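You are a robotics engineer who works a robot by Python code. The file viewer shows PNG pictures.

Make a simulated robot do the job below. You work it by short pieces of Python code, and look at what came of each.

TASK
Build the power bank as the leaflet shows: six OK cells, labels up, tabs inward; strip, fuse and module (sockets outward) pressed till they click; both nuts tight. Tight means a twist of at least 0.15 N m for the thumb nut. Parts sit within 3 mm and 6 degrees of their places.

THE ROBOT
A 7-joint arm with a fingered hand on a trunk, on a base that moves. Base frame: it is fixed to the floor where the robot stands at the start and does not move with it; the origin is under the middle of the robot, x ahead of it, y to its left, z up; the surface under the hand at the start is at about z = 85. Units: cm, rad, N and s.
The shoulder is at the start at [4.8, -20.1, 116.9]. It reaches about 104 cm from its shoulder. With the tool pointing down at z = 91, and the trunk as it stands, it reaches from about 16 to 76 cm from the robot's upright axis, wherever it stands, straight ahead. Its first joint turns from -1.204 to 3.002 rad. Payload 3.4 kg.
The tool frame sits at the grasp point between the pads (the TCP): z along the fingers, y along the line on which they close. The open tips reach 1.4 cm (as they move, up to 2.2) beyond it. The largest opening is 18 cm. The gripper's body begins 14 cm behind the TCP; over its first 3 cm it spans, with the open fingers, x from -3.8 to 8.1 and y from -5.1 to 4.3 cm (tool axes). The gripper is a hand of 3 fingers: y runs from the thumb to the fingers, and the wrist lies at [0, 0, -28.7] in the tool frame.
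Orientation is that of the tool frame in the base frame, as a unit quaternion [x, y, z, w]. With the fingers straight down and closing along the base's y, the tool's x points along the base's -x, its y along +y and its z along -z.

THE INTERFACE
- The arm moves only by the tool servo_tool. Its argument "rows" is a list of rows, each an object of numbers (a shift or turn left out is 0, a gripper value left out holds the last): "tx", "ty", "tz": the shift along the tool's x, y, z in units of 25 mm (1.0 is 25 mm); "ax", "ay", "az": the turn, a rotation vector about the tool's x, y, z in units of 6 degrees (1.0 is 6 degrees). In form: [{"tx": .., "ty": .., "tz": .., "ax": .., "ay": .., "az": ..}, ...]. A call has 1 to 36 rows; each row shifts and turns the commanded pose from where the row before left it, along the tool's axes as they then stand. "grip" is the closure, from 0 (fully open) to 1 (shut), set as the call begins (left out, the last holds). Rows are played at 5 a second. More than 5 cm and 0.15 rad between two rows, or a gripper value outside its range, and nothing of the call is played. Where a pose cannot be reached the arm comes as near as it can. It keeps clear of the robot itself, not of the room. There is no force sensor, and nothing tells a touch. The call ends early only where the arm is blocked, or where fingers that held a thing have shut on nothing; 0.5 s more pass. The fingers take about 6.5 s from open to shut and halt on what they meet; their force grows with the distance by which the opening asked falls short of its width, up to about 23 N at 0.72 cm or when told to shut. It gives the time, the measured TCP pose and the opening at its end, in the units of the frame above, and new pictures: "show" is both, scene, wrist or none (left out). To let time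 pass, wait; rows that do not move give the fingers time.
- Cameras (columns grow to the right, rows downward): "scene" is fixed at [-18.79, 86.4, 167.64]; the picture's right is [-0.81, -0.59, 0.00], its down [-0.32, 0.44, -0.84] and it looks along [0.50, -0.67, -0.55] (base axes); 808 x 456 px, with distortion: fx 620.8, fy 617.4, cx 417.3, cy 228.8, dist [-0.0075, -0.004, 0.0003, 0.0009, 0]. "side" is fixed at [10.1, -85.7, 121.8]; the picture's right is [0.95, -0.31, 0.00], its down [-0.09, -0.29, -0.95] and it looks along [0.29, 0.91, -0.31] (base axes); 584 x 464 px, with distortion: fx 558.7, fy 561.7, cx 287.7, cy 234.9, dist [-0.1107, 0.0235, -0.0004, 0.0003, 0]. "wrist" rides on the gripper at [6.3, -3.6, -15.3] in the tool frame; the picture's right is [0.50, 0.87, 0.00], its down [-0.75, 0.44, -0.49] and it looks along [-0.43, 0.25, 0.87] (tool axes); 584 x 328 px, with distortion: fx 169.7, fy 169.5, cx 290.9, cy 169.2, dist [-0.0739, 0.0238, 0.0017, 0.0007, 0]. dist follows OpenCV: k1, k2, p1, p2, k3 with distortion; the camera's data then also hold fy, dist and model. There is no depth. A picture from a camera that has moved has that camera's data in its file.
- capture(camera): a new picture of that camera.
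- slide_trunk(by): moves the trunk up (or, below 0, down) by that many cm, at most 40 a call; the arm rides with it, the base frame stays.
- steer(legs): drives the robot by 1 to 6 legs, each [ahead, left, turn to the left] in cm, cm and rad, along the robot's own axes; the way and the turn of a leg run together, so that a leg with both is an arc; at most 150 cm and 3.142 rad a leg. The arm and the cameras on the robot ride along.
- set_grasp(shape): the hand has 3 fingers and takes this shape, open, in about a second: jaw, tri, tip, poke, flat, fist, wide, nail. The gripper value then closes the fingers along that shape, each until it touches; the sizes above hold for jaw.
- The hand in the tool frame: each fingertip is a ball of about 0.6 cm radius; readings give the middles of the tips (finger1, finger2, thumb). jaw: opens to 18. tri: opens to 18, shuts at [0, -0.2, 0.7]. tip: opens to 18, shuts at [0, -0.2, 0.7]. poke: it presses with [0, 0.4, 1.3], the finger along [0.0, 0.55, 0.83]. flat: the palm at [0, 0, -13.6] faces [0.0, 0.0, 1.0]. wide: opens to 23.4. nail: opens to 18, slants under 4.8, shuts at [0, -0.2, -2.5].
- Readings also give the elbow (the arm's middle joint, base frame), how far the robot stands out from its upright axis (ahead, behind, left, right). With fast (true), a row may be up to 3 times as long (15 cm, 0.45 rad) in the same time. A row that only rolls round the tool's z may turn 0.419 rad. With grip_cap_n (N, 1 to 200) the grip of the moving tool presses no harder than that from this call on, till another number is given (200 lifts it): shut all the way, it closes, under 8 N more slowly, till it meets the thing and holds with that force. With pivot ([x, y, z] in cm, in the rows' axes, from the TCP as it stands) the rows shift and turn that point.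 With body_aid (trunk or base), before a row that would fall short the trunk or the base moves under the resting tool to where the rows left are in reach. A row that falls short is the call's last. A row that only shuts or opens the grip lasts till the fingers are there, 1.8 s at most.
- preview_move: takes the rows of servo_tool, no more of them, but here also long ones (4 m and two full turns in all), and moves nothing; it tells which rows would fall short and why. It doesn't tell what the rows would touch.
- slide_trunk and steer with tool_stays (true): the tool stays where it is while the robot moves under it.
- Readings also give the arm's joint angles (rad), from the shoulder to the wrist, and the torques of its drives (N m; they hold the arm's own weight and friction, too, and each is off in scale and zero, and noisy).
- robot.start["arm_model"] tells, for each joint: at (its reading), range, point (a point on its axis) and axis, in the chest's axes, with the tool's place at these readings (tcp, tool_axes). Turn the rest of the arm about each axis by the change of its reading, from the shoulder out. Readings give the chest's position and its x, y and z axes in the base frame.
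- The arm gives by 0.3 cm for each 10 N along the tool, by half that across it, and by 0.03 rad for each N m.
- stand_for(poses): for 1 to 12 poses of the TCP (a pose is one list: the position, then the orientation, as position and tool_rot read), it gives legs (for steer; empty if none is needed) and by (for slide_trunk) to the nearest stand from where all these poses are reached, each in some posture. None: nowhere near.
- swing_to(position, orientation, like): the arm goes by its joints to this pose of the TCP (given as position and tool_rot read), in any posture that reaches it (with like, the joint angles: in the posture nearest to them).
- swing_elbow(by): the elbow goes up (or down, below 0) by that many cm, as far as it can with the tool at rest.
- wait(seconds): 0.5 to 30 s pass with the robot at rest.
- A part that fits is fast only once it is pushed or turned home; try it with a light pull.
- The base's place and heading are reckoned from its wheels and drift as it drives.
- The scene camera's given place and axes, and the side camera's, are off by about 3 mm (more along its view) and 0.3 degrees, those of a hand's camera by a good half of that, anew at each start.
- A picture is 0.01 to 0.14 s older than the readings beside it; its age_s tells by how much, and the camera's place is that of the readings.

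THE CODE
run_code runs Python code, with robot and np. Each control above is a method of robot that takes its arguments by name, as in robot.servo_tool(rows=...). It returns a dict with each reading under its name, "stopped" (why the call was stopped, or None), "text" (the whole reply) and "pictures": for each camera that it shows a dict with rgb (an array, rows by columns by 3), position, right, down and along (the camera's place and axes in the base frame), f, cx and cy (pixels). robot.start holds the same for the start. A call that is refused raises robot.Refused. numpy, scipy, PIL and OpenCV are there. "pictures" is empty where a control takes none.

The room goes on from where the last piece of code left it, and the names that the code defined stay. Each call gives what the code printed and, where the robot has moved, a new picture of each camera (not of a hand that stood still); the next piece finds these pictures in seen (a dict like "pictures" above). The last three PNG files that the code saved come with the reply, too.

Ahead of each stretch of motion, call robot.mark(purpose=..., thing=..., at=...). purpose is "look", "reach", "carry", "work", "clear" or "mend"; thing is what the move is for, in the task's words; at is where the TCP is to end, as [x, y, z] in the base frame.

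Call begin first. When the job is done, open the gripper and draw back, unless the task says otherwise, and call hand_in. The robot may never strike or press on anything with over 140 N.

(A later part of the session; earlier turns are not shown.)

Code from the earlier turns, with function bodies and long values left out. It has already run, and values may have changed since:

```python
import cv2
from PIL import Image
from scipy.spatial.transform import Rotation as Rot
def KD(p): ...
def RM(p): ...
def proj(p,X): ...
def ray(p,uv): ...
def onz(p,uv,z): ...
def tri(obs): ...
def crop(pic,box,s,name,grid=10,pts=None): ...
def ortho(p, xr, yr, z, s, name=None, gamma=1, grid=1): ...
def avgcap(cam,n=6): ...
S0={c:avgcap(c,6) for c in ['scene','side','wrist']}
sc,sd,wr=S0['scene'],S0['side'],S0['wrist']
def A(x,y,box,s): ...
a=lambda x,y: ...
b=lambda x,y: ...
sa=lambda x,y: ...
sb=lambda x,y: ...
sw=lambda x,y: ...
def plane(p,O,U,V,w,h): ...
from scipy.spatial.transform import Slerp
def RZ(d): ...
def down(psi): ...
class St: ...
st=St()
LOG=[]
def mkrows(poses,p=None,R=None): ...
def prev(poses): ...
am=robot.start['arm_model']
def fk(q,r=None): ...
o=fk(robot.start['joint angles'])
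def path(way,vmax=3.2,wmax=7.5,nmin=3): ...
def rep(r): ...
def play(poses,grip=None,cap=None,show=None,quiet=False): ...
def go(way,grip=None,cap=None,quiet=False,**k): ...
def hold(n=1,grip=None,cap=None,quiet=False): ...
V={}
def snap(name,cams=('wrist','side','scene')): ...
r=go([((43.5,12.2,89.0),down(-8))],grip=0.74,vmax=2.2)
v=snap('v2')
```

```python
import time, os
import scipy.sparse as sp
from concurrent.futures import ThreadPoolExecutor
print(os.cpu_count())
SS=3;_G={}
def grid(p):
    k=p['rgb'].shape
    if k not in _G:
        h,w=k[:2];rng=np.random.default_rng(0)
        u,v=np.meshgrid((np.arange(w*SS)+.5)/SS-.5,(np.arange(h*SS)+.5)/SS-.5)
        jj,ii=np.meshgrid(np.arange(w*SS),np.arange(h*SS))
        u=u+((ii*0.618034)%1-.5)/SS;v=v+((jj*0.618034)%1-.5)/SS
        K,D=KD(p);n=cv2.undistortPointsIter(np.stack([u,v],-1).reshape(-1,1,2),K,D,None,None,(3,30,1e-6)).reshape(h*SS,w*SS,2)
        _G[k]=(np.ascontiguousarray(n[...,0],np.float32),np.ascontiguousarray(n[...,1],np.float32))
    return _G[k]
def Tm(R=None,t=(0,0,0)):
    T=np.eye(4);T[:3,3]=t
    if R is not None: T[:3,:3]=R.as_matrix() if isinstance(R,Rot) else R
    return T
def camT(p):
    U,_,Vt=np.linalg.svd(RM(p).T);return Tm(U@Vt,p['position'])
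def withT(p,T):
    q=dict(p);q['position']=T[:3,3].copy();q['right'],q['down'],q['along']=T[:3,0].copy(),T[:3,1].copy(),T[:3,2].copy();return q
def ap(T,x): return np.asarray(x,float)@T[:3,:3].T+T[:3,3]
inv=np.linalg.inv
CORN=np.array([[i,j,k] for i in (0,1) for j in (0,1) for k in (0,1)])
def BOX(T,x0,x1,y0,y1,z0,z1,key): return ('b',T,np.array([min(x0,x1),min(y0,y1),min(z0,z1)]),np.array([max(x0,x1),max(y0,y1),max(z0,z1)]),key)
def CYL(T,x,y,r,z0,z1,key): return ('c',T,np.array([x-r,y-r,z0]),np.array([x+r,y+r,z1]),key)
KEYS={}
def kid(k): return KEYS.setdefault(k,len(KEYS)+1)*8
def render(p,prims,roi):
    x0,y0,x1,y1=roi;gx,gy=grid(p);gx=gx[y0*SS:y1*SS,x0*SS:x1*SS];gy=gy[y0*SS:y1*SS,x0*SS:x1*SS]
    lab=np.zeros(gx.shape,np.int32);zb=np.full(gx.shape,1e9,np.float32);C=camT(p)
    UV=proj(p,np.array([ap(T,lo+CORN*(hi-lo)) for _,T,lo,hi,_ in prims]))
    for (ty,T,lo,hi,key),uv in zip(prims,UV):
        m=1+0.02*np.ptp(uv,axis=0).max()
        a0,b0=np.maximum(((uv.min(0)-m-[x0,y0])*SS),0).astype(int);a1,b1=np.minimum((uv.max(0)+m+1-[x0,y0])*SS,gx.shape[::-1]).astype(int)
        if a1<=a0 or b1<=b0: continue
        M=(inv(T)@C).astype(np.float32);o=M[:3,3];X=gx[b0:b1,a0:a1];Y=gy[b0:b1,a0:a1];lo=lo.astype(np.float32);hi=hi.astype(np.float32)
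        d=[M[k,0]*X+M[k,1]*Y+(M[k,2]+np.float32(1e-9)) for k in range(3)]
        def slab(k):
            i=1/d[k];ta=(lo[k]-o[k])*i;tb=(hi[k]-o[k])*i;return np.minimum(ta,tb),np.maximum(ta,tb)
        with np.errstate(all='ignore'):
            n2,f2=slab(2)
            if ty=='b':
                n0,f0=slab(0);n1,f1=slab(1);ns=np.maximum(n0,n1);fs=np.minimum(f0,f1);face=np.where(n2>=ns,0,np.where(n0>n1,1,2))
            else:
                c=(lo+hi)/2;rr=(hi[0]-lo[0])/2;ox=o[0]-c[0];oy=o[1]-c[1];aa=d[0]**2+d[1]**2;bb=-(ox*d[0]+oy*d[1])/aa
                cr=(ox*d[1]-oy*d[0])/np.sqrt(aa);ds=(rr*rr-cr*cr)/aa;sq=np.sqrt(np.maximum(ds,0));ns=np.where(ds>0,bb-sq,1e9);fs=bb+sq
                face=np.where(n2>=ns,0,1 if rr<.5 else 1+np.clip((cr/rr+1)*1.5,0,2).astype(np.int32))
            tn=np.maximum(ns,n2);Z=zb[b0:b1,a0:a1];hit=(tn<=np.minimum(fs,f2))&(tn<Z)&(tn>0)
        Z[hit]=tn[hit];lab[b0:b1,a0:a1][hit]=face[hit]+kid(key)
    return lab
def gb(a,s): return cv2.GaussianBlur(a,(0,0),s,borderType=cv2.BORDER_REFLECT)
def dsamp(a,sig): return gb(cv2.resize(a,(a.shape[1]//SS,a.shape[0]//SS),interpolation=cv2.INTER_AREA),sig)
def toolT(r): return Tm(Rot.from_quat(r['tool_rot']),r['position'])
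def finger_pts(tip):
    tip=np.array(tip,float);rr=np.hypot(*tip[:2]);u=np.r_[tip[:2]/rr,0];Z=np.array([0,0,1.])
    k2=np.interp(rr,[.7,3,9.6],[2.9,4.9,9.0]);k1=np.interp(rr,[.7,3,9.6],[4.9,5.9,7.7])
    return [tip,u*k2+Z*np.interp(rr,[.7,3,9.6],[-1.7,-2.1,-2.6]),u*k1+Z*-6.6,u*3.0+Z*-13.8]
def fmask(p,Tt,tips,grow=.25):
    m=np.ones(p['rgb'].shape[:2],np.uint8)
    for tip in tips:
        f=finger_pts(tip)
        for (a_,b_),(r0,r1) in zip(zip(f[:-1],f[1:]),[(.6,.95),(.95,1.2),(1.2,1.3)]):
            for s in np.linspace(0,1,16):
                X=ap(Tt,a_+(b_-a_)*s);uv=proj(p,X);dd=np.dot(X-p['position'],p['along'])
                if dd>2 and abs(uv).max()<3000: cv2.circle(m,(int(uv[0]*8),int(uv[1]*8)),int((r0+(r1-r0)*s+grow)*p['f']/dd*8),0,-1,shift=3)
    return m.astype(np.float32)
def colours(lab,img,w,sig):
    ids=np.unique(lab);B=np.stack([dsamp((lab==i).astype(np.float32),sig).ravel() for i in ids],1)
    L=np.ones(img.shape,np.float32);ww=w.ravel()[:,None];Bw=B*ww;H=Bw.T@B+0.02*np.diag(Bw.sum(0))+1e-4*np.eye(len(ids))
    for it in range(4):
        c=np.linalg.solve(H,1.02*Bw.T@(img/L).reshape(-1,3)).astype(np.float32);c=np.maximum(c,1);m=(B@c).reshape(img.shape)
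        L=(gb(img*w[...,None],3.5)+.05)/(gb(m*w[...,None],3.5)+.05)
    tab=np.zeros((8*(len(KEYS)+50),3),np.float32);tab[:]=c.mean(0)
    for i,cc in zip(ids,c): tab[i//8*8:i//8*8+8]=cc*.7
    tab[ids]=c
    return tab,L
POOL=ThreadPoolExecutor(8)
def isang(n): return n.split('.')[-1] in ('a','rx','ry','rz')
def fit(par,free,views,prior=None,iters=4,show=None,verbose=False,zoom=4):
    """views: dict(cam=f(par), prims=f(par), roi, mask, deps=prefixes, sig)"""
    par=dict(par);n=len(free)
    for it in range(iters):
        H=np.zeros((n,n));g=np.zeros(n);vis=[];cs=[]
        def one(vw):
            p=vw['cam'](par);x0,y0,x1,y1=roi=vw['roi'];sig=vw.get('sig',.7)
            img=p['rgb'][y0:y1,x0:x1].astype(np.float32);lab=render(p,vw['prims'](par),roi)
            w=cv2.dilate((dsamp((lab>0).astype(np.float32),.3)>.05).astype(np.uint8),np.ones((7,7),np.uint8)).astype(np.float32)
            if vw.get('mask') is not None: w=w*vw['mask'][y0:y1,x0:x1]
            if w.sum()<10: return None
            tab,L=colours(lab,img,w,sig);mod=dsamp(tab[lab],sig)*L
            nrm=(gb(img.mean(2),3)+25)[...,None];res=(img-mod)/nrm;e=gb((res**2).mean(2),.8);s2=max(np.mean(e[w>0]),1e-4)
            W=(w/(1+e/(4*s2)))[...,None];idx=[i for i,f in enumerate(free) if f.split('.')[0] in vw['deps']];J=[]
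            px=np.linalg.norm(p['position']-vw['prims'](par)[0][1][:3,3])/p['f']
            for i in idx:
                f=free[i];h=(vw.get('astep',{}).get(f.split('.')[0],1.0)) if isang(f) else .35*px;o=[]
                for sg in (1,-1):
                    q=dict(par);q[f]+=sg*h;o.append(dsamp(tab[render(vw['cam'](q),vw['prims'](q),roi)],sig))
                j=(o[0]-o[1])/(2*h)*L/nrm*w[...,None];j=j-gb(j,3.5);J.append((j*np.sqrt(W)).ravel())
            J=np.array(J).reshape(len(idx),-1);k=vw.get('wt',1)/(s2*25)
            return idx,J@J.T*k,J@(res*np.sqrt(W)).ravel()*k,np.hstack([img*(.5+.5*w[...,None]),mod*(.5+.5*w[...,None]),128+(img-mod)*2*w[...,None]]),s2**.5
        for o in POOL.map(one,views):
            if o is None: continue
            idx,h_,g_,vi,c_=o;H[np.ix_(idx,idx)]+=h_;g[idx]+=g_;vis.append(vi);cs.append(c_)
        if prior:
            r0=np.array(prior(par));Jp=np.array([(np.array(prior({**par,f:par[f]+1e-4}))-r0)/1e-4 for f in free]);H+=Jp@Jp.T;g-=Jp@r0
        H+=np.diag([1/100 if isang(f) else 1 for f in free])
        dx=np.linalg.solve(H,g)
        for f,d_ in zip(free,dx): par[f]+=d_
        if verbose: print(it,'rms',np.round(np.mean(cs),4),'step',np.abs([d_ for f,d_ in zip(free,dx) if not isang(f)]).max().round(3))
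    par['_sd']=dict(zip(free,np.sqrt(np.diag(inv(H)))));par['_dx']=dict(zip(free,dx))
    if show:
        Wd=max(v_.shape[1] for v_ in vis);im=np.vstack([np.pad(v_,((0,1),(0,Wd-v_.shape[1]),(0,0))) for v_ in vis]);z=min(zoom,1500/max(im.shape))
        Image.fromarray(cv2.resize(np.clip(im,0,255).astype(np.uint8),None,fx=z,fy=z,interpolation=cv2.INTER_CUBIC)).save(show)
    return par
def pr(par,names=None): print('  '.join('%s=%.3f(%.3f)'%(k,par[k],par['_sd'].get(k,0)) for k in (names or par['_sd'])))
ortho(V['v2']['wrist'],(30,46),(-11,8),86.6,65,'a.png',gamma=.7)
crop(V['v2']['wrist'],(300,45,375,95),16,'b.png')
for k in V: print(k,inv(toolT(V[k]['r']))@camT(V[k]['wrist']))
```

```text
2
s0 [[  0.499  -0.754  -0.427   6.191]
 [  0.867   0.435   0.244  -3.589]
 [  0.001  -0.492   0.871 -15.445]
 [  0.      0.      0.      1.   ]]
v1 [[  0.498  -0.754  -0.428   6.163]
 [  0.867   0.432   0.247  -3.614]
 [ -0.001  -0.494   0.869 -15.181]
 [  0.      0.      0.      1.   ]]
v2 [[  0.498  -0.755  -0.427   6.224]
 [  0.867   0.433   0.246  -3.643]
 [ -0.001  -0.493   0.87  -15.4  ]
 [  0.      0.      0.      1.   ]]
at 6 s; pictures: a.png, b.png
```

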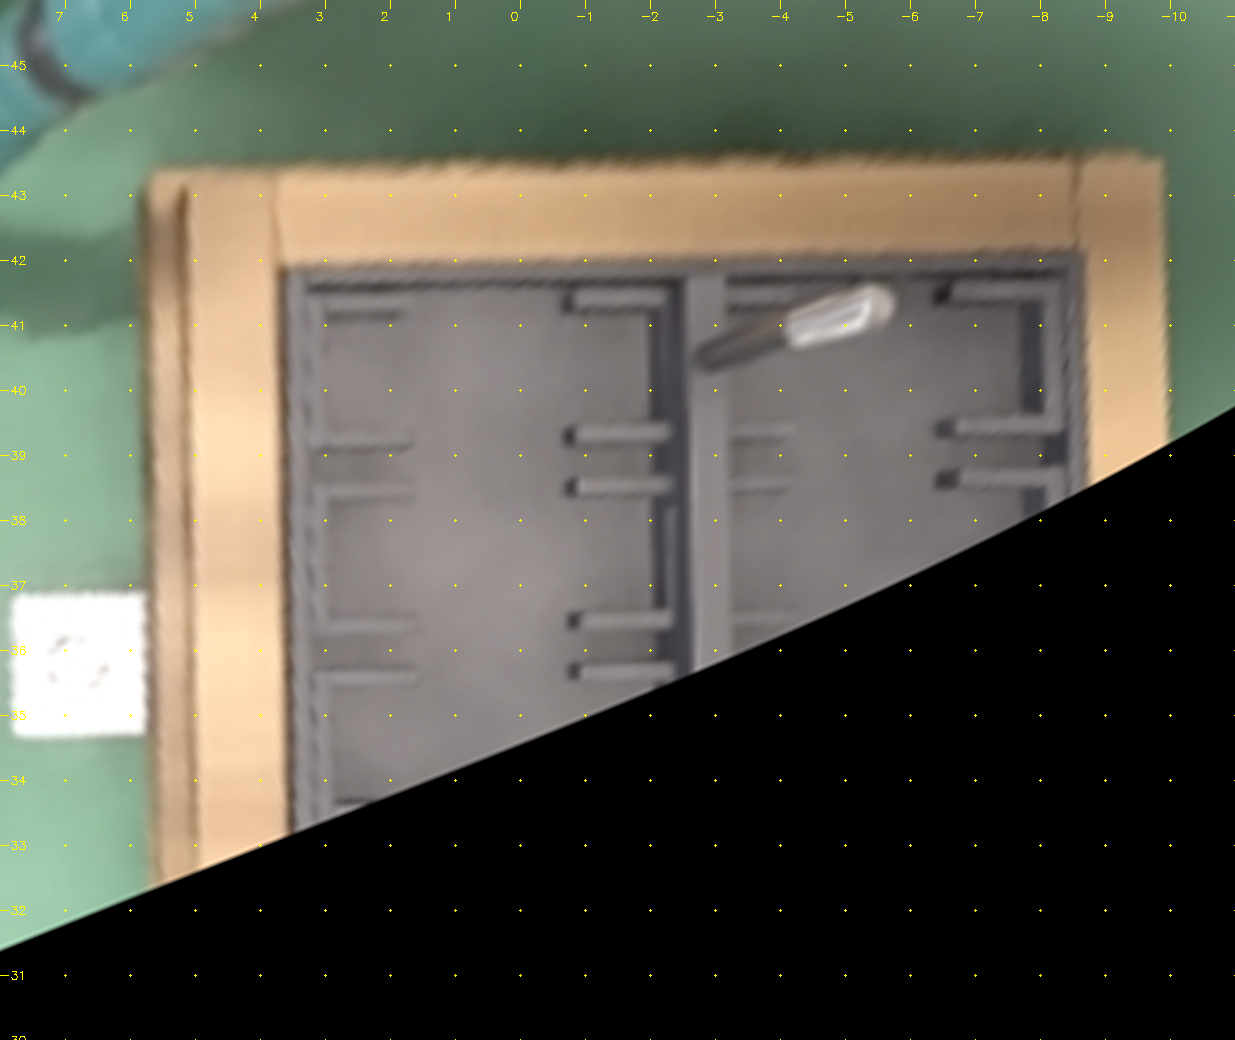

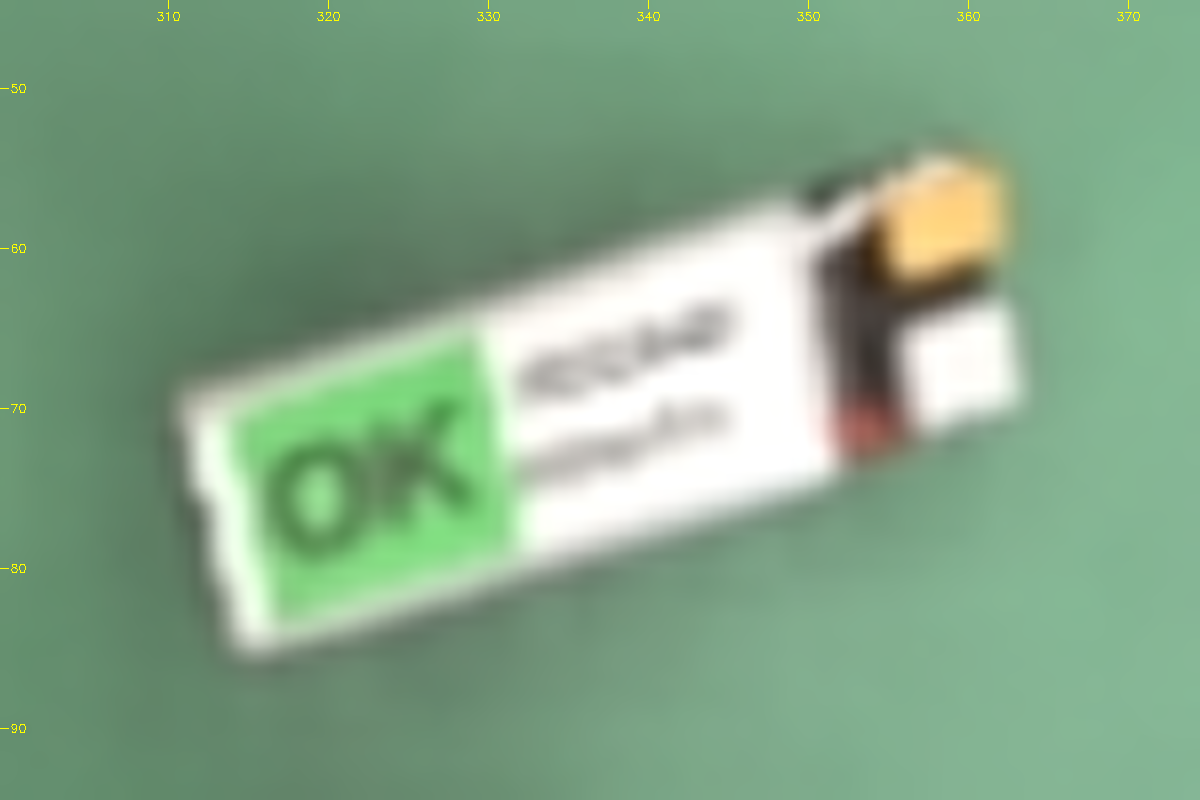

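```python
c=robot.capture(camera='wrist');print(c['text'],c.keys())
for k in V: print(k,inv(Tm(V[k]['cmd'][1],V[k]['cmd'][0]))@camT(V[k]['wrist']))
POOL=ThreadPoolExecutor(2)
def pose(par,n): return Tm(RZ(par.get(n+'.a',0))*Rot.from_rotvec(np.radians([par.get(n+'.rx',0),par.get(n+'.ry',0),0])),[par[n+'.x'],par[n+'.y'],par.get(n+'.z',par['W.z'])])
def tray_prims(P,T=None):
    T=pose(P,'T') if T is None else T;g=lambda k:P['t.'+k];o=[]
    f=g('floor');rb=g('rib');a_=g('in');b_=g('out');h=g('top')
    o.append(BOX(T,-g('base'),g('base'),-g('base'),g('base'),0,g('bh'),'wb'))
    for s in(1,-1):
        o.append(BOX(T,s*a_,s*b_,-a_,a_,g('bh'),h,'wf'));o.append(BOX(T,-b_,b_,s*a_,s*b_,g('bh'),h,'wf2'))
        o.append(BOX(T,-.9,.9,s*g('base'),s*g('ear'),0,.2,'ear%d'%s))
        o.append(BOX(T,s*g('rim'),s*6.0,-6,6,f,g('rimh'),'rim'));o.append(BOX(T,-6,6,s*g('rim'),s*6.0,f,g('rimh'),'rim'))
        for k in range(3):
            cx=g('px')+(k-1)*g('pitch');w=g('pw');t=g('th')
            for e in(1,-1):
                o.append(BOX(T,cx+e*w,cx+e*(w+t),s*.2,s*g('r1'),f,rb,'rib'));o.append(BOX(T,cx+e*w,cx+e*(w+t),s*g('r2'),s*g('y1'),f,rb,'rib'))
            o.append(BOX(T,cx-w-t,cx+w+t,s*g('y1'),s*(g('y1')+t),f,rb,'rib'));o.append(BOX(T,cx-w-t,cx+w+t,s*.1,s*g('y0'),f,rb,'rib'))
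    o.append(BOX(T,-a_,a_,-a_,a_,g('bh')-.1,f,'floor'))
    o.append(BOX(T,g('sp0'),5.8,-g('spw'),g('spw'),f,g('sph'),'spine'))
    for k in(-1,1):
        o.append(CYL(T,g('sx')+k*g('sp'),0,g('sr'),f,g('s1'),'stud'));o.append(CYL(T,g('sx')+k*g('sp'),0,g('sr2'),g('s1'),g('s2'),'stud2'))
    mx,my,mw,ml=g('mx'),g('my'),g('mw'),g('ml');t=g('th')
    for s in(1,-1):
        o.append(BOX(T,mx-mw-t,mx+mw+t,my+s*ml,my+s*(ml+t),f,g('mh'),'rib'))
        for e in(1,-1): o.append(BOX(T,mx+e*mw,mx+e*(mw+t),my+s*1.2,my+s*ml,f,g('mh'),'rib'))
    fx,fy=g('fx'),g('fy')
    for s in(1,-1):
        o.append(BOX(T,fx+s*g('fw0'),fx+s*g('fw'),fy-g('fl'),fy+g('fl'),f,g('fh'),'fh'));o.append(BOX(T,fx-g('fw0'),fx+g('fw0'),fy+s*g('fl0'),fy+s*g('fl'),f,g('fh'),'fh'))
    o.append(BOX(T,fx-g('fw0'),fx+g('fw0'),fy-g('fl0'),fy+g('fl0'),f,f+.05,'fslot'))
    return o
def cell_prims(P,n,T=None):
    T=pose(P,n) if T is None else T;g=lambda k:P['c.'+k];L,w,h=g('l'),g('w'),g('h')
    o=[BOX(T,-L,g('b'),-w,w,0,h,n+'b'),BOX(T,g('b'),L,-w,w,0,g('h2'),n+'e'),BOX(T,g('g0'),g('g1'),-g('gw'),g('gw'),h-.01,h+.004,n+'g'),
       BOX(T,g('g0')+.25,g('g1')-.2,-.33,.33,h-.01,h+.008,n+'k'),BOX(T,g('g1')+.2,.9,.12,.38,h-.01,h+.008,n+'x'),BOX(T,g('g1')+.2,.7,-.42,-.2,h-.01,h+.008,n+'y')]
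    for s in(1,-1): o.append(BOX(T,g('t0'),g('t1'),s*g('ty0'),s*g('ty1'),g('h2')-.1,g('h3'),n+'t%d'%s))
    return o
P={'W.z':84.9,'T.x':35.85,'T.y':-2.3,'T.a':1.2}
P.update({'t.'+k:v for k,v in dict(floor=1.5,rib=1.9,out=7.55,top=1.8,base=8.0,bh=1.2,ear=10,rim=5.8,rimh=1.8,px=1.65,pitch=2.8,pw=.92,th=.2,r1=1.7,r2=4.1,y1=5.5,y0=.3,sp0=-2.5,spw=.25,sph=2.3,sx=1.65,sp=2.8,sr=.2,sr2=.22,s1=4.0,s2=5.2,mx=-4.15,my=1.85,mw=1.2,ml=2.9,mh=1.9,fx=-4.35,fy=-3.7,fw=.65,fw0=.15,fl=1.15,fl0=.75,fh=2.2).items()});P['t.in']=6.05
P.update({'c.'+k:v for k,v in dict(l=2.45,w=.8,h=.7,b=1.4,h2=.7,h3=.78,g0=-2.25,g1=-.65,gw=.68,t0=1.8,t1=2.45,ty0=.12,ty1=.7).items()})
CELLS=dict(A=(34.6,13.3,131),B=(43.3,11.6,171),C=(50.2,6.1,60),D=(51.9,19.4,133),E=(44.2,24.7,199),F=(56.9,25.8,5),G=(40.0,17,270),H=(34.5,24.6,271))
for n,(x,y,a_) in CELLS.items(): P.update({n+'.x':x,n+'.y':y,n+'.a':a_})
def dT(P,n): return Tm(Rot.from_rotvec(np.radians([P.get(n+'.rx',0),P.get(n+'.ry',0),P.get(n+'.rz',0)])),[P.get(n+'.'+k,0) for k in 'xyz'])
PIV=Tm(None,[40,3,86])
def vcam(P,n,p): return withT(p,PIV@dT(P,n)@inv(PIV)@camT(p))
def roi_of(p,prims,m=6):
    uv=proj(p,np.array([ap(T,lo+CORN*(hi-lo)) for _,T,lo,hi,_ in prims])).reshape(-1,2);h,w=p['rgb'].shape[:2]
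    return (int(max(0,uv[:,0].min()-m)),int(max(0,uv[:,1].min()-m)),int(min(w,uv[:,0].max()+m)),int(min(h,uv[:,1].max()+m)))
def overlay(p,prims,name,roi=None,s=6):
    roi=roi or roi_of(p,prims,10);x0,y0,x1,y1=roi;lab=render(p,prims,roi);k=max(1,s//SS)
    im=cv2.resize(np.ascontiguousarray(p['rgb'][y0:y1,x0:x1]),None,fx=k*SS,fy=k*SS,interpolation=cv2.INTER_CUBIC)
    lab=np.kron(lab,np.ones((k,k),int));e=(lab!=np.roll(lab,1,0))|(lab!=np.roll(lab,1,1));im[e]=(im[e]*.4+np.array([255,0,255])*.6).astype(np.uint8)
    if name: Image.fromarray(im).save(name)
    return im
P['sc.y']=-.55;P['sd.y']=-.55
allp=tray_prims(P)+sum([cell_prims(P,n) for n in CELLS],[])
t0=time.time();overlay(vcam(P,'v2',V['v2']['wrist']),allp,'a.png',s=3);overlay(vcam(P,'sc',sc),allp,'b.png');overlay(vcam(P,'sd',sd),allp,'c.png',s=9);print(time.time()-t0)
```

```text
taken dict_keys(['stopped', 'text', 'taken', 'pictures'])
s0 [[  0.499  -0.754  -0.427   6.191]
 [  0.867   0.435   0.244  -3.589]
 [  0.001  -0.492   0.871 -15.445]
 [  0.      0.      0.      1.   ]]
v1 [[  0.498  -0.756  -0.425   6.185]
 [  0.867   0.434   0.243  -3.499]
 [  0.001  -0.49    0.872 -15.5  ]
 [  0.      0.      0.      1.   ]]
v2 [[  0.501  -0.751  -0.429   6.333]
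 [  0.865   0.436   0.246  -3.586]
 [  0.002  -0.495   0.869 -15.6  ]
 [  0.      0.      0.      1.   ]]
2.8119707107543945
at 6 s; pictures: a.png, b.png, c.png
```

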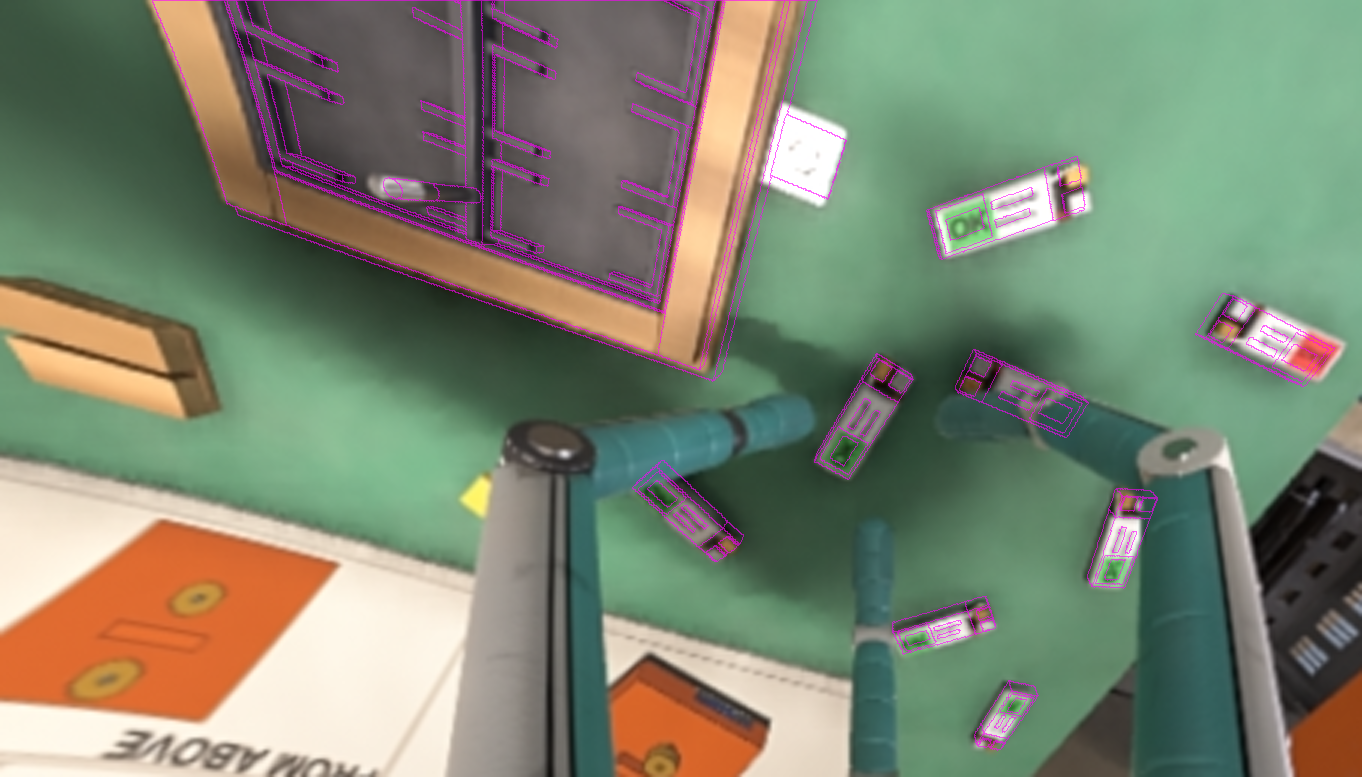

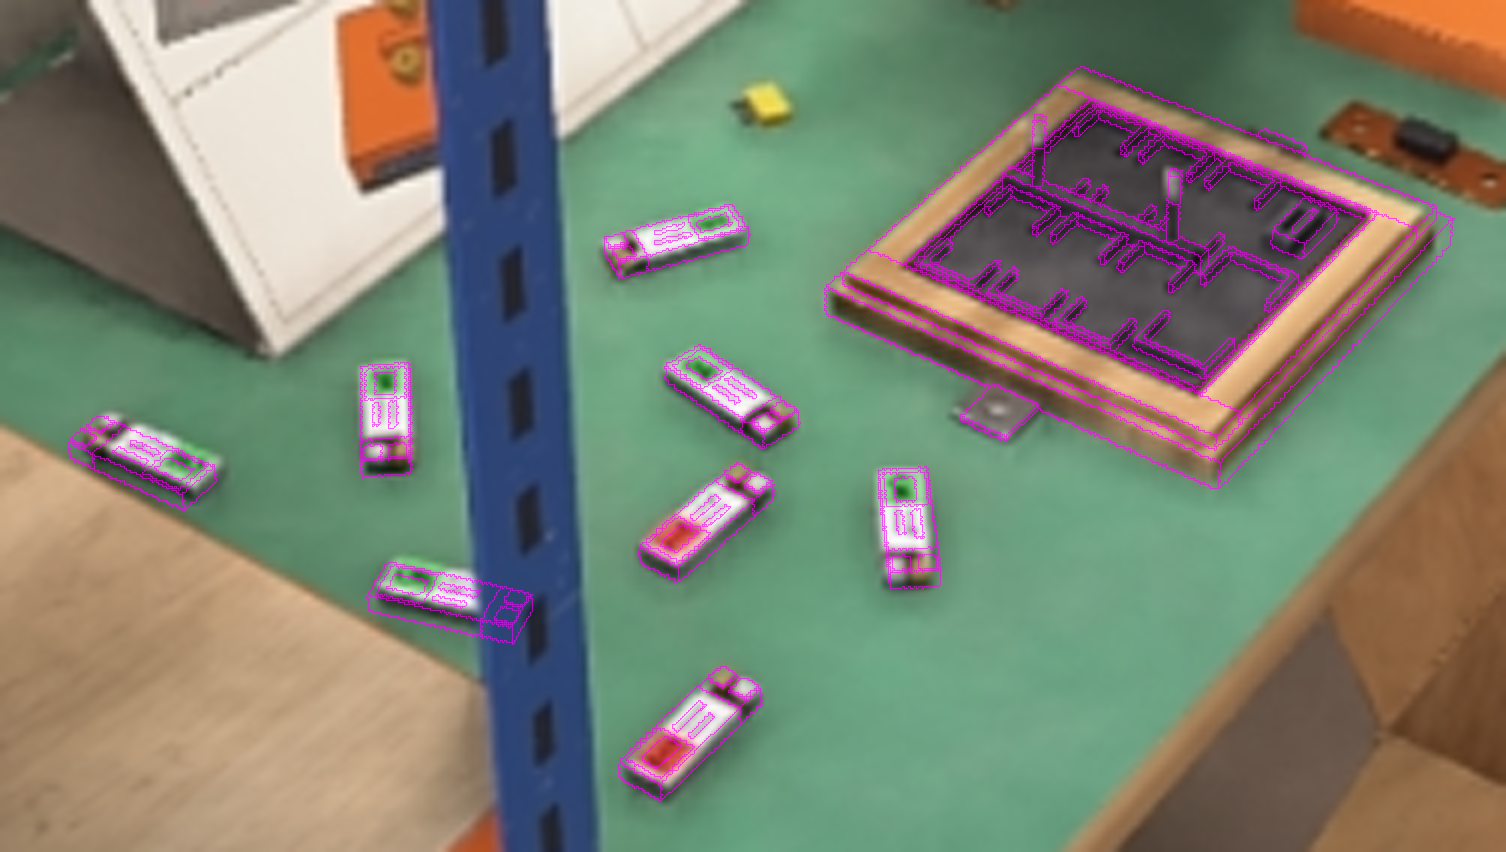

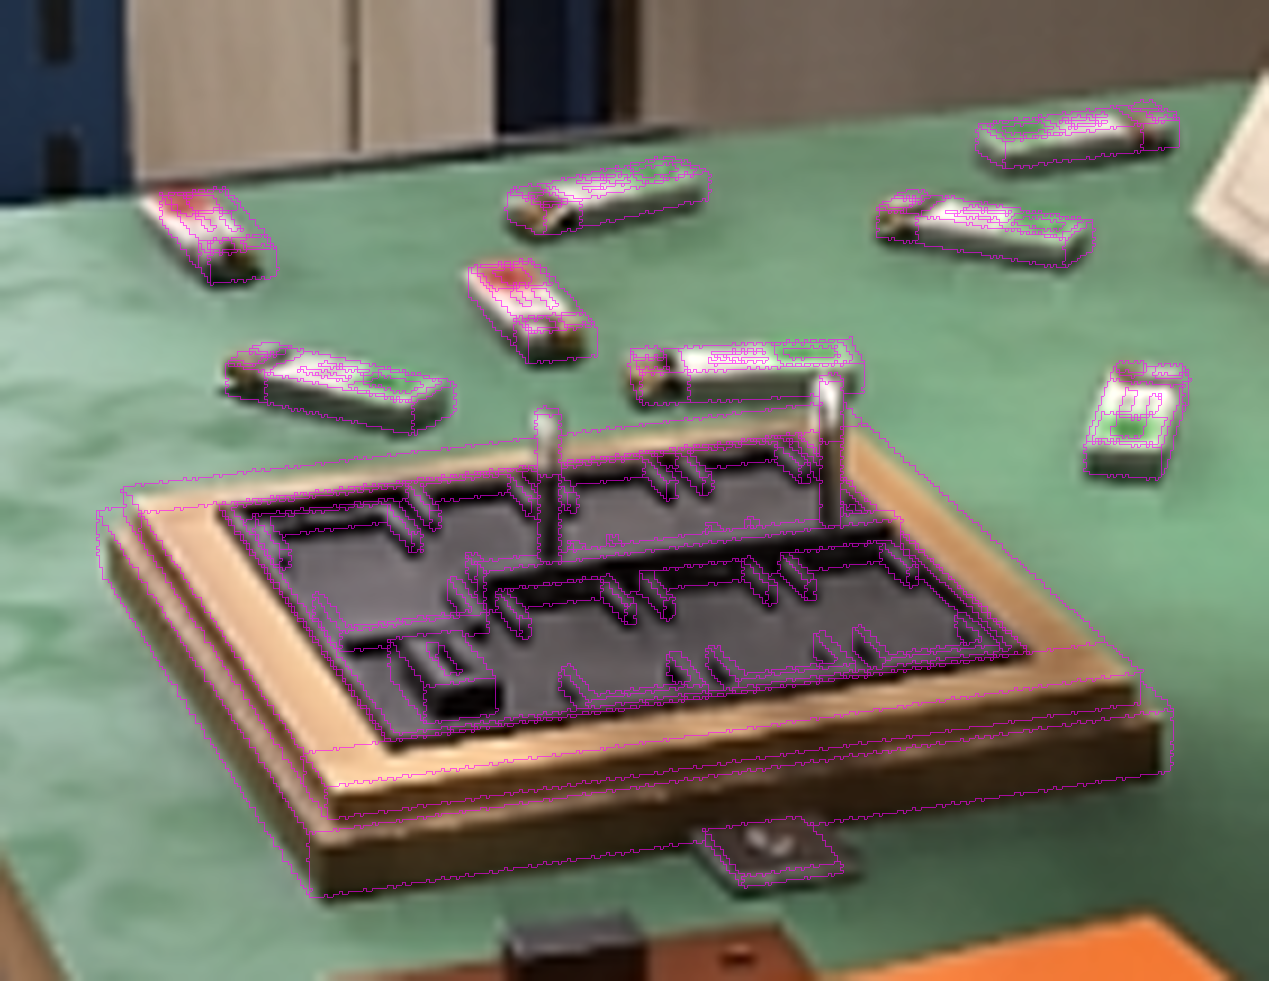

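```python
def wcam(P,n):
    p=V[n]['wrist'];C=camT(p);pv=Tm(None,V[n]['r']['position']);return withT(p,pv@dT(P,n)@inv(pv)@C@dT(P,'he'))
def wmask(n):
    v=V[n];return fmask(v['wrist'],camT(v['wrist'])@inv(HE0),v['r']['fingertips'])
HE0=Tm(Rot.from_matrix(np.mean([(inv(toolT(V[k]['r']))@camT(V[k]['wrist']))[:3,:3] for k in V],0)),[6.2,-3.6,-15.35])
scm=np.ones(sc['rgb'].shape[:2],np.float32);cv2.fillPoly(scm,[np.array([[316,0],[346,0],[372,456],[353,456]])],0)
D6=['x','y','z','rx','ry','rz']
for n in ['he','sc','sd','s0','v1','v2']:
    for k in D6: P.setdefault(n+'.'+k,0.)
def mkviews(camf,cdeps,mask,objs,sig=.7,P_=None):
    P_=P_ or P;o=[]
    for pf,deps in objs:
        roi=roi_of(camf(P_),pf(P_))
        if roi[2]-roi[0]>8 and roi[3]-roi[1]>8 and (mask is None or mask[roi[1]:roi[3],roi[0]:roi[2]].mean()>.15):
            o.append(dict(cam=camf,prims=pf,roi=roi,mask=mask,deps=set(cdeps)|set(deps),sig=sig,astep={**{c:.15 for c in cdeps},'T':.4}))
    return o
OT=(tray_prims,['T','t','W'])
def OC(n): return (lambda P:cell_prims(P,n),[n,'c','W'])
objs=[OT]+[OC(n) for n in CELLS]
def views0(objs):
    vs=mkviews(lambda P:vcam(P,'sc',sc),['sc'],scm,objs,.55)+mkviews(lambda P:vcam(P,'sd',sd),['sd'],None,objs,.55)
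    for n in ['s0','v1','v2']: vs+=mkviews(lambda P,n=n:wcam(P,n),[n,'he'],wmask(n),objs,.7)
    return vs
def campr(P,names):
    r=[]
    for n in names:
        s=(.5,.35) if n in('sc','sd') else (.2,.2) if n=='he' else (.07,.15)
        r+=[P[n+'.'+k]/s[i//3] for i,k in enumerate(D6)]
    return r
cams=['he','sc','sd','s0','v1','v2']
free=[n+'.'+k for n in cams for k in D6]+[n+'.'+k for n in list(CELLS)+['T'] for k in 'xya']+['W.z']
t0=time.time();P=fit(P,free,views0(objs),lambda P:campr(P,cams),iters=2,verbose=True);print(time.time()-t0);pr(P)
```

```text
0 rms 0.1143 step 0.132
1 rms 0.0959 step 0.115
8.222205877304077
he.x=0.006(0.012)  he.y=0.013(0.011)  he.z=0.032(0.010)  he.rx=0.085(0.025)  he.ry=0.013(0.026)  he.rz=-0.007(0.029)  sc.x=-0.118(0.045)  sc.y=-0.552(0.047)  sc.z=0.163(0.046)  sc.rx=-0.323(0.045)  sc.ry=-0.133(0.054)  sc.rz=-0.219(0.050)  sd.x=0.014(0.044)  sd.y=-0.569(0.050)  sd.z=0.168(0.043)  sd.rx=-0.147(0.028)  sd.ry=-0.026(0.041)  sd.rz=-0.218(0.046)  s0.x=0.019(0.043)  s0.y=0.036(0.043)  s0.z=0.042(0.043)  s0.rx=-0.061(0.051)  s0.ry=0.045(0.050)  s0.rz=0.017(0.040)  v1.x=0.003(0.041)  v1.y=0.002(0.041)  v1.z=0.019(0.041)  v1.rx=-0.052(0.040)  v1.ry=0.068(0.038)  v1.rz=-0.030(0.033)  v2.x=-0.019(0.041)  v2.y=-0.015(0.041)  v2.z=-0.068(0.041)  v2.rx=-0.031(0.040)  v2.ry=-0.085(0.053)  v2.rz=0.184(0.035)  A.x=34.599(0.043)  A.y=13.430(0.043)  A.a=130.087(0.282)  B.x=43.274(0.043)  B.y=11.641(0.042)  B.a=171.118(0.265)  C.x=50.182(0.043)  C.y=6.102(0.044)  C.a=60.983(0.309)  D.x=51.896(0.045)  D.y=19.289(0.045)  D.a=134.670(0.439)  E.x=44.235(0.080)  E.y=24.513(0.062)  E.a=199.345(1.421)  F.x=56.838(0.052)  F.y=25.554(0.049)  F.a=5.435(0.770)  G.x=39.956(0.044)  G.y=16.980(0.044)  G.a=269.633(0.379)  H.x=34.364(0.046)  H.y=24.670(0.046)  H.a=271.164(0.403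)  T.x=35.877(0.042)  T.y=-2.313(0.042)  T.a=1.247(0.038)  W.z=84.936(0.042)
at 6 s; pictures: none, as the robot has not moved
```

```python
shape=[k for k in P if k[:2] in('t.','c.')];P00=dict(P)
t0=time.time();P=fit(P,free+shape,views0(objs),lambda P:campr(P,cams)+[(P[k]-P00[k])/.2 for k in shape],iters=6,verbose=True);print(time.time()-t0);pr(P)
_=fit(P,['T.x'],views0([OT]),iters=1,show='a.png')
_=fit(P,['A.x'],views0([OC('A'),OC('B')]),iters=1,show='b.png')
```

```text
0 rms 0.0868 step 0.141
1 rms 0.0788 step 0.072
2 rms 0.0748 step 0.065
3 rms 0.0733 step 0.043
4 rms 0.0728 step 0.035
5 rms 0.0728 step 0.05
71.70422720909119
he.x=0.011(0.010)  he.y=0.011(0.009)  he.z=0.090(0.009)  he.rx=0.094(0.021)  he.ry=-0.010(0.020)  he.rz=-0.059(0.025)  sc.x=-0.176(0.043)  sc.y=-0.471(0.045)  sc.z=0.362(0.044)  sc.rx=-0.464(0.036)  sc.ry=-0.107(0.038)  sc.rz=-0.332(0.037)  sd.x=0.103(0.042)  sd.y=-0.448(0.047)  sd.z=0.213(0.043)  sd.rx=-0.022(0.025)  sd.ry=0.022(0.032)  sd.rz=-0.234(0.035)  s0.x=-0.001(0.043)  s0.y=0.030(0.042)  s0.z=0.004(0.043)  s0.rx=0.070(0.046)  s0.ry=-0.053(0.046)  s0.rz=0.059(0.034)  v1.x=-0.001(0.041)  v1.y=-0.016(0.041)  v1.z=0.049(0.041)  v1.rx=0.061(0.035)  v1.ry=-0.041(0.036)  v1.rz=-0.052(0.027)  v2.x=0.003(0.041)  v2.y=0.004(0.041)  v2.z=-0.064(0.041)  v2.rx=-0.058(0.028)  v2.ry=-0.041(0.035)  v2.rz=0.043(0.027)  A.x=34.651(0.042)  A.y=13.447(0.042)  A.a=129.844(0.165)  B.x=43.285(0.043)  B.y=11.650(0.042)  B.a=170.971(0.246)  C.x=50.177(0.043)  C.y=6.093(0.043)  C.a=61.915(0.311)  D.x=51.909(0.044)  D.y=19.216(0.044)  D.a=135.103(0.377)  E.x=44.136(0.057)  E.y=24.400(0.051)  E.a=197.230(0.976)  F.x=56.758(0.046)  F.y=25.349(0.044)  F.a=6.582(0.355)  G.x=39.984(0.043)  G.y=17.010(0.043)  G.a=269.919(0.368)  H.x=34.334(0.043)  H.y=24.739(0.044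)  H.a=273.536(0.197)  T.x=35.928(0.041)  T.y=-2.318(0.041)  T.a=1.204(0.028)  W.z=84.925(0.042)  t.floor=1.612(0.011)  t.rib=2.020(0.011)  t.out=7.399(0.005)  t.top=1.864(0.010)  t.base=7.790(0.005)  t.bh=1.150(0.011)  t.ear=10.005(0.011)  t.rim=5.703(0.004)  t.rimh=2.064(0.010)  t.px=1.616(0.005)  t.pitch=2.801(0.004)  t.pw=0.873(0.004)  t.th=0.283(0.005)  t.r1=1.640(0.011)  t.r2=4.067(0.012)  t.y1=5.391(0.006)  t.y0=0.303(0.008)  t.sp0=-2.373(0.047)  t.spw=0.275(0.006)  t.sph=2.473(0.013)  t.sx=1.610(0.008)  t.sp=2.816(0.008)  t.sr=0.245(0.010)  t.sr2=0.226(0.008)  t.s1=4.291(0.024)  t.s2=5.378(0.030)  t.mx=-4.193(0.008)  t.my=1.795(0.016)  t.mw=1.155(0.008)  t.ml=2.842(0.017)  t.mh=2.008(0.015)  t.fx=-4.205(0.008)  t.fy=-3.629(0.016)  t.fw=0.588(0.008)  t.fw0=0.160(0.010)  t.fl=1.183(0.018)  t.fl0=0.763(0.029)  t.fh=2.369(0.017)  t.in=6.074(0.004)  c.l=2.426(0.008)  c.w=0.771(0.003)  c.h=0.825(0.011)  c.b=1.367(0.010)  c.h2=0.688(0.019)  c.h3=0.868(0.014)  c.g0=-2.248(0.012)  c.g1=-0.634(0.013)  c.gw=0.650(0.008)  c.t0=1.810(0.011)  c.t1=2.477(0.010)  c.ty0=0.127(0.007)  c.ty1=0.705(0.008)
Traceback (most recent call last):
  File "code12", line 5, in <module>
    _=fit(P,['A.x'],views0([OC('A'),OC('B')]),iters=1,show='b.png')
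  File "code9", line 105, in fit
    for o in POOL.map(one,views):
             ~~~~~~~~^^^^^^^^^^^
  File "code9", line 103, in one
    J=np.array(J).reshape(len(idx),-1);k=vw.get('wt',1)/(s2*25)
ValueError: cannot reshape array of size 0 into shape (0,newaxis)
at 6 s; pictures: a.png
```

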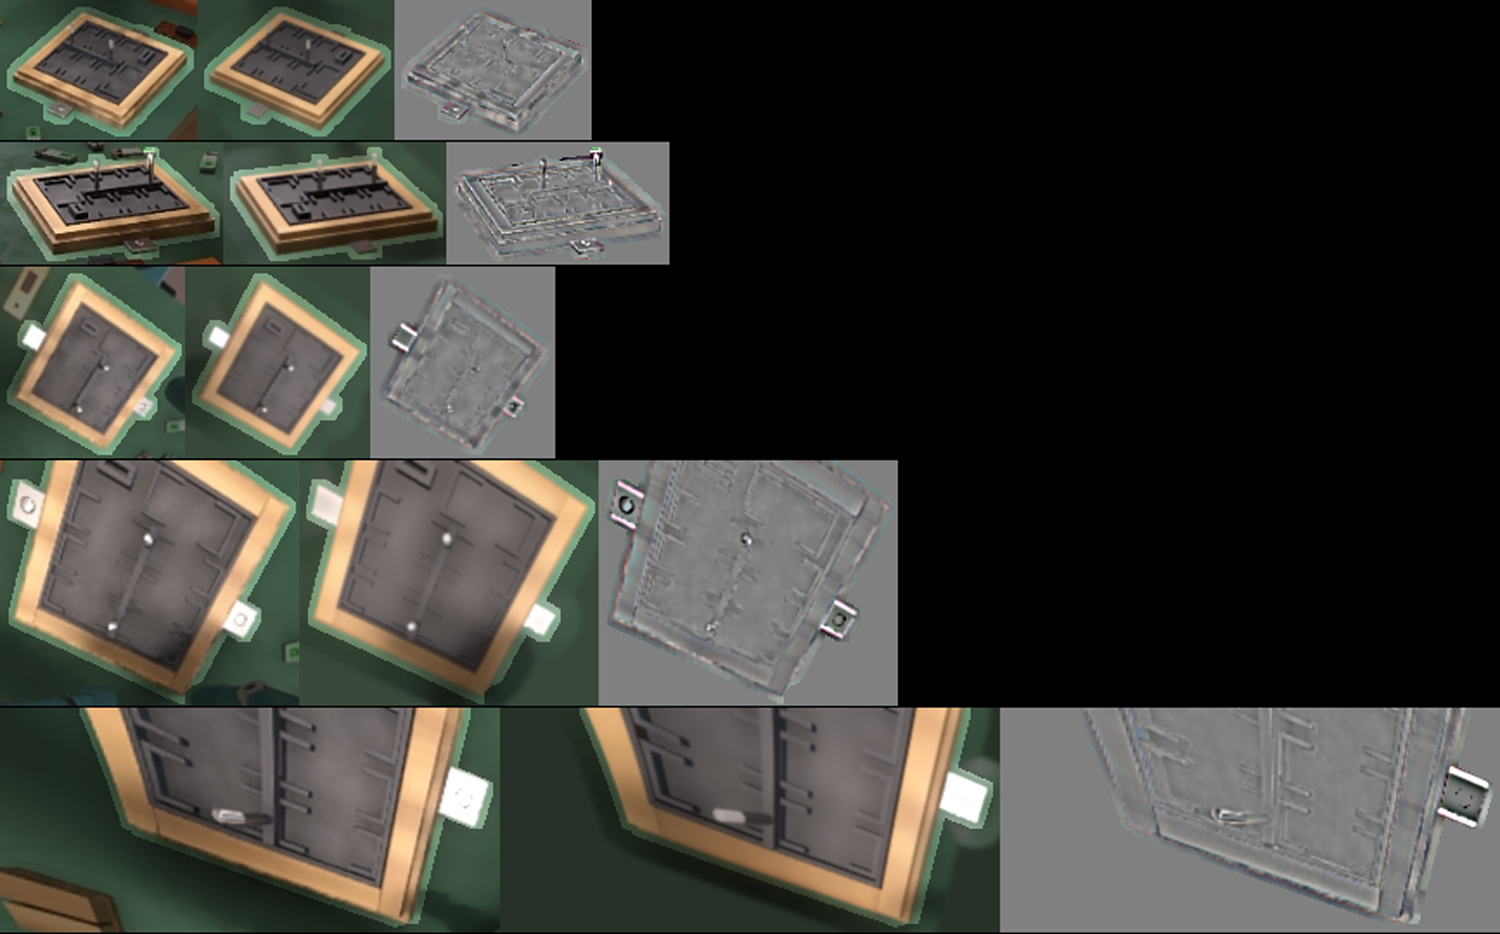

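```python
import inspect
def dsamp(a,sig):
    d=cv2.resize(a,(a.shape[1]//SS,a.shape[0]//SS),interpolation=cv2.INTER_AREA)
    if np.ndim(sig)==0: return gb(d,sig)
    d=gb(d,sig[0]);return d+np.float32(sig[1])*(d-gb(d,sig[2]))
_tp=tray_prims
def tray_prims(P,T=None):
    o=_tp(P,T)
    for q in o:
        if q[4].startswith('ear'): q[2][0]=-1.1;q[3][0]=1.1
    return o
def rms(vw,sig):
    p=vw['cam'](P);x0,y0,x1,y1=roi=vw['roi'];img=p['rgb'][y0:y1,x0:x1].astype(np.float32)
    if 'lab' not in vw: vw['lab']=render(p,vw['prims'](P),roi)
    lab=vw['lab'];w=cv2.dilate((dsamp((lab>0).astype(np.float32),.3)>.05).astype(np.uint8),np.ones((7,7),np.uint8)).astype(np.float32)
    if vw.get('mask') is not None: w=w*vw['mask'][y0:y1,x0:x1]
    tab,L=colours(lab,img,w,sig);mod=dsamp(tab[lab],sig)*L;return np.abs((img-mod)/(gb(img.mean(2),3)+25)[...,None])[w>0].mean()
vs=views0([OT])
for vw in [vs[0],vs[1],vs[3]]:
    res=sorted((round(float(rms(vw,(s,a_,s2))),4),s,a_,s2) for s in(.3,.45,.6,.75) for a_ in(0,.3,.6,1.) for s2 in(1.,1.6));print(res[:4])
v=V['v2'];Tt=camT(v['wrist'])@inv(HE0);pv=Tm(None,v['r']['position']);Tt=pv@dT(P,'v2')@inv(pv)@Tt;tips=ap(Tt,v['r']['fingertips']);print(tips)
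crop(v['side'],(255,210,325,255),16,'a.png',pts=proj(vcam(P,'sd',sd),tips))
crop(v['wrist'],(245,120,340,195),12,'b.png',pts=proj(wcam(P,'v2'),tips))
crop(v['scene'],(350,270,420,325),14,'c.png',pts=proj(vcam(P,'sc',sc),tips))
```

```text
[(0.0518, 0.6, 0.6, 1.0), (0.0519, 0.6, 0.3, 1.0), (0.052, 0.45, 0, 1.0), (0.052, 0.45, 0, 1.6)]
[(0.07, 0.45, 0, 1.0), (0.07, 0.45, 0, 1.6), (0.0702, 0.45, 0.3, 1.0), (0.0705, 0.45, 0.3, 1.6)]
[(0.0324, 0.75, 0.3, 1.0), (0.0325, 0.6, 0, 1.0), (0.0325, 0.6, 0, 1.6), (0.0325, 0.75, 0, 1.0)]
[[40.979 14.068 88.388]
 [46.168 13.331 88.38 ]
 [42.968  9.326 88.478]]
at 6 s; pictures: a.png, b.png, c.png
```

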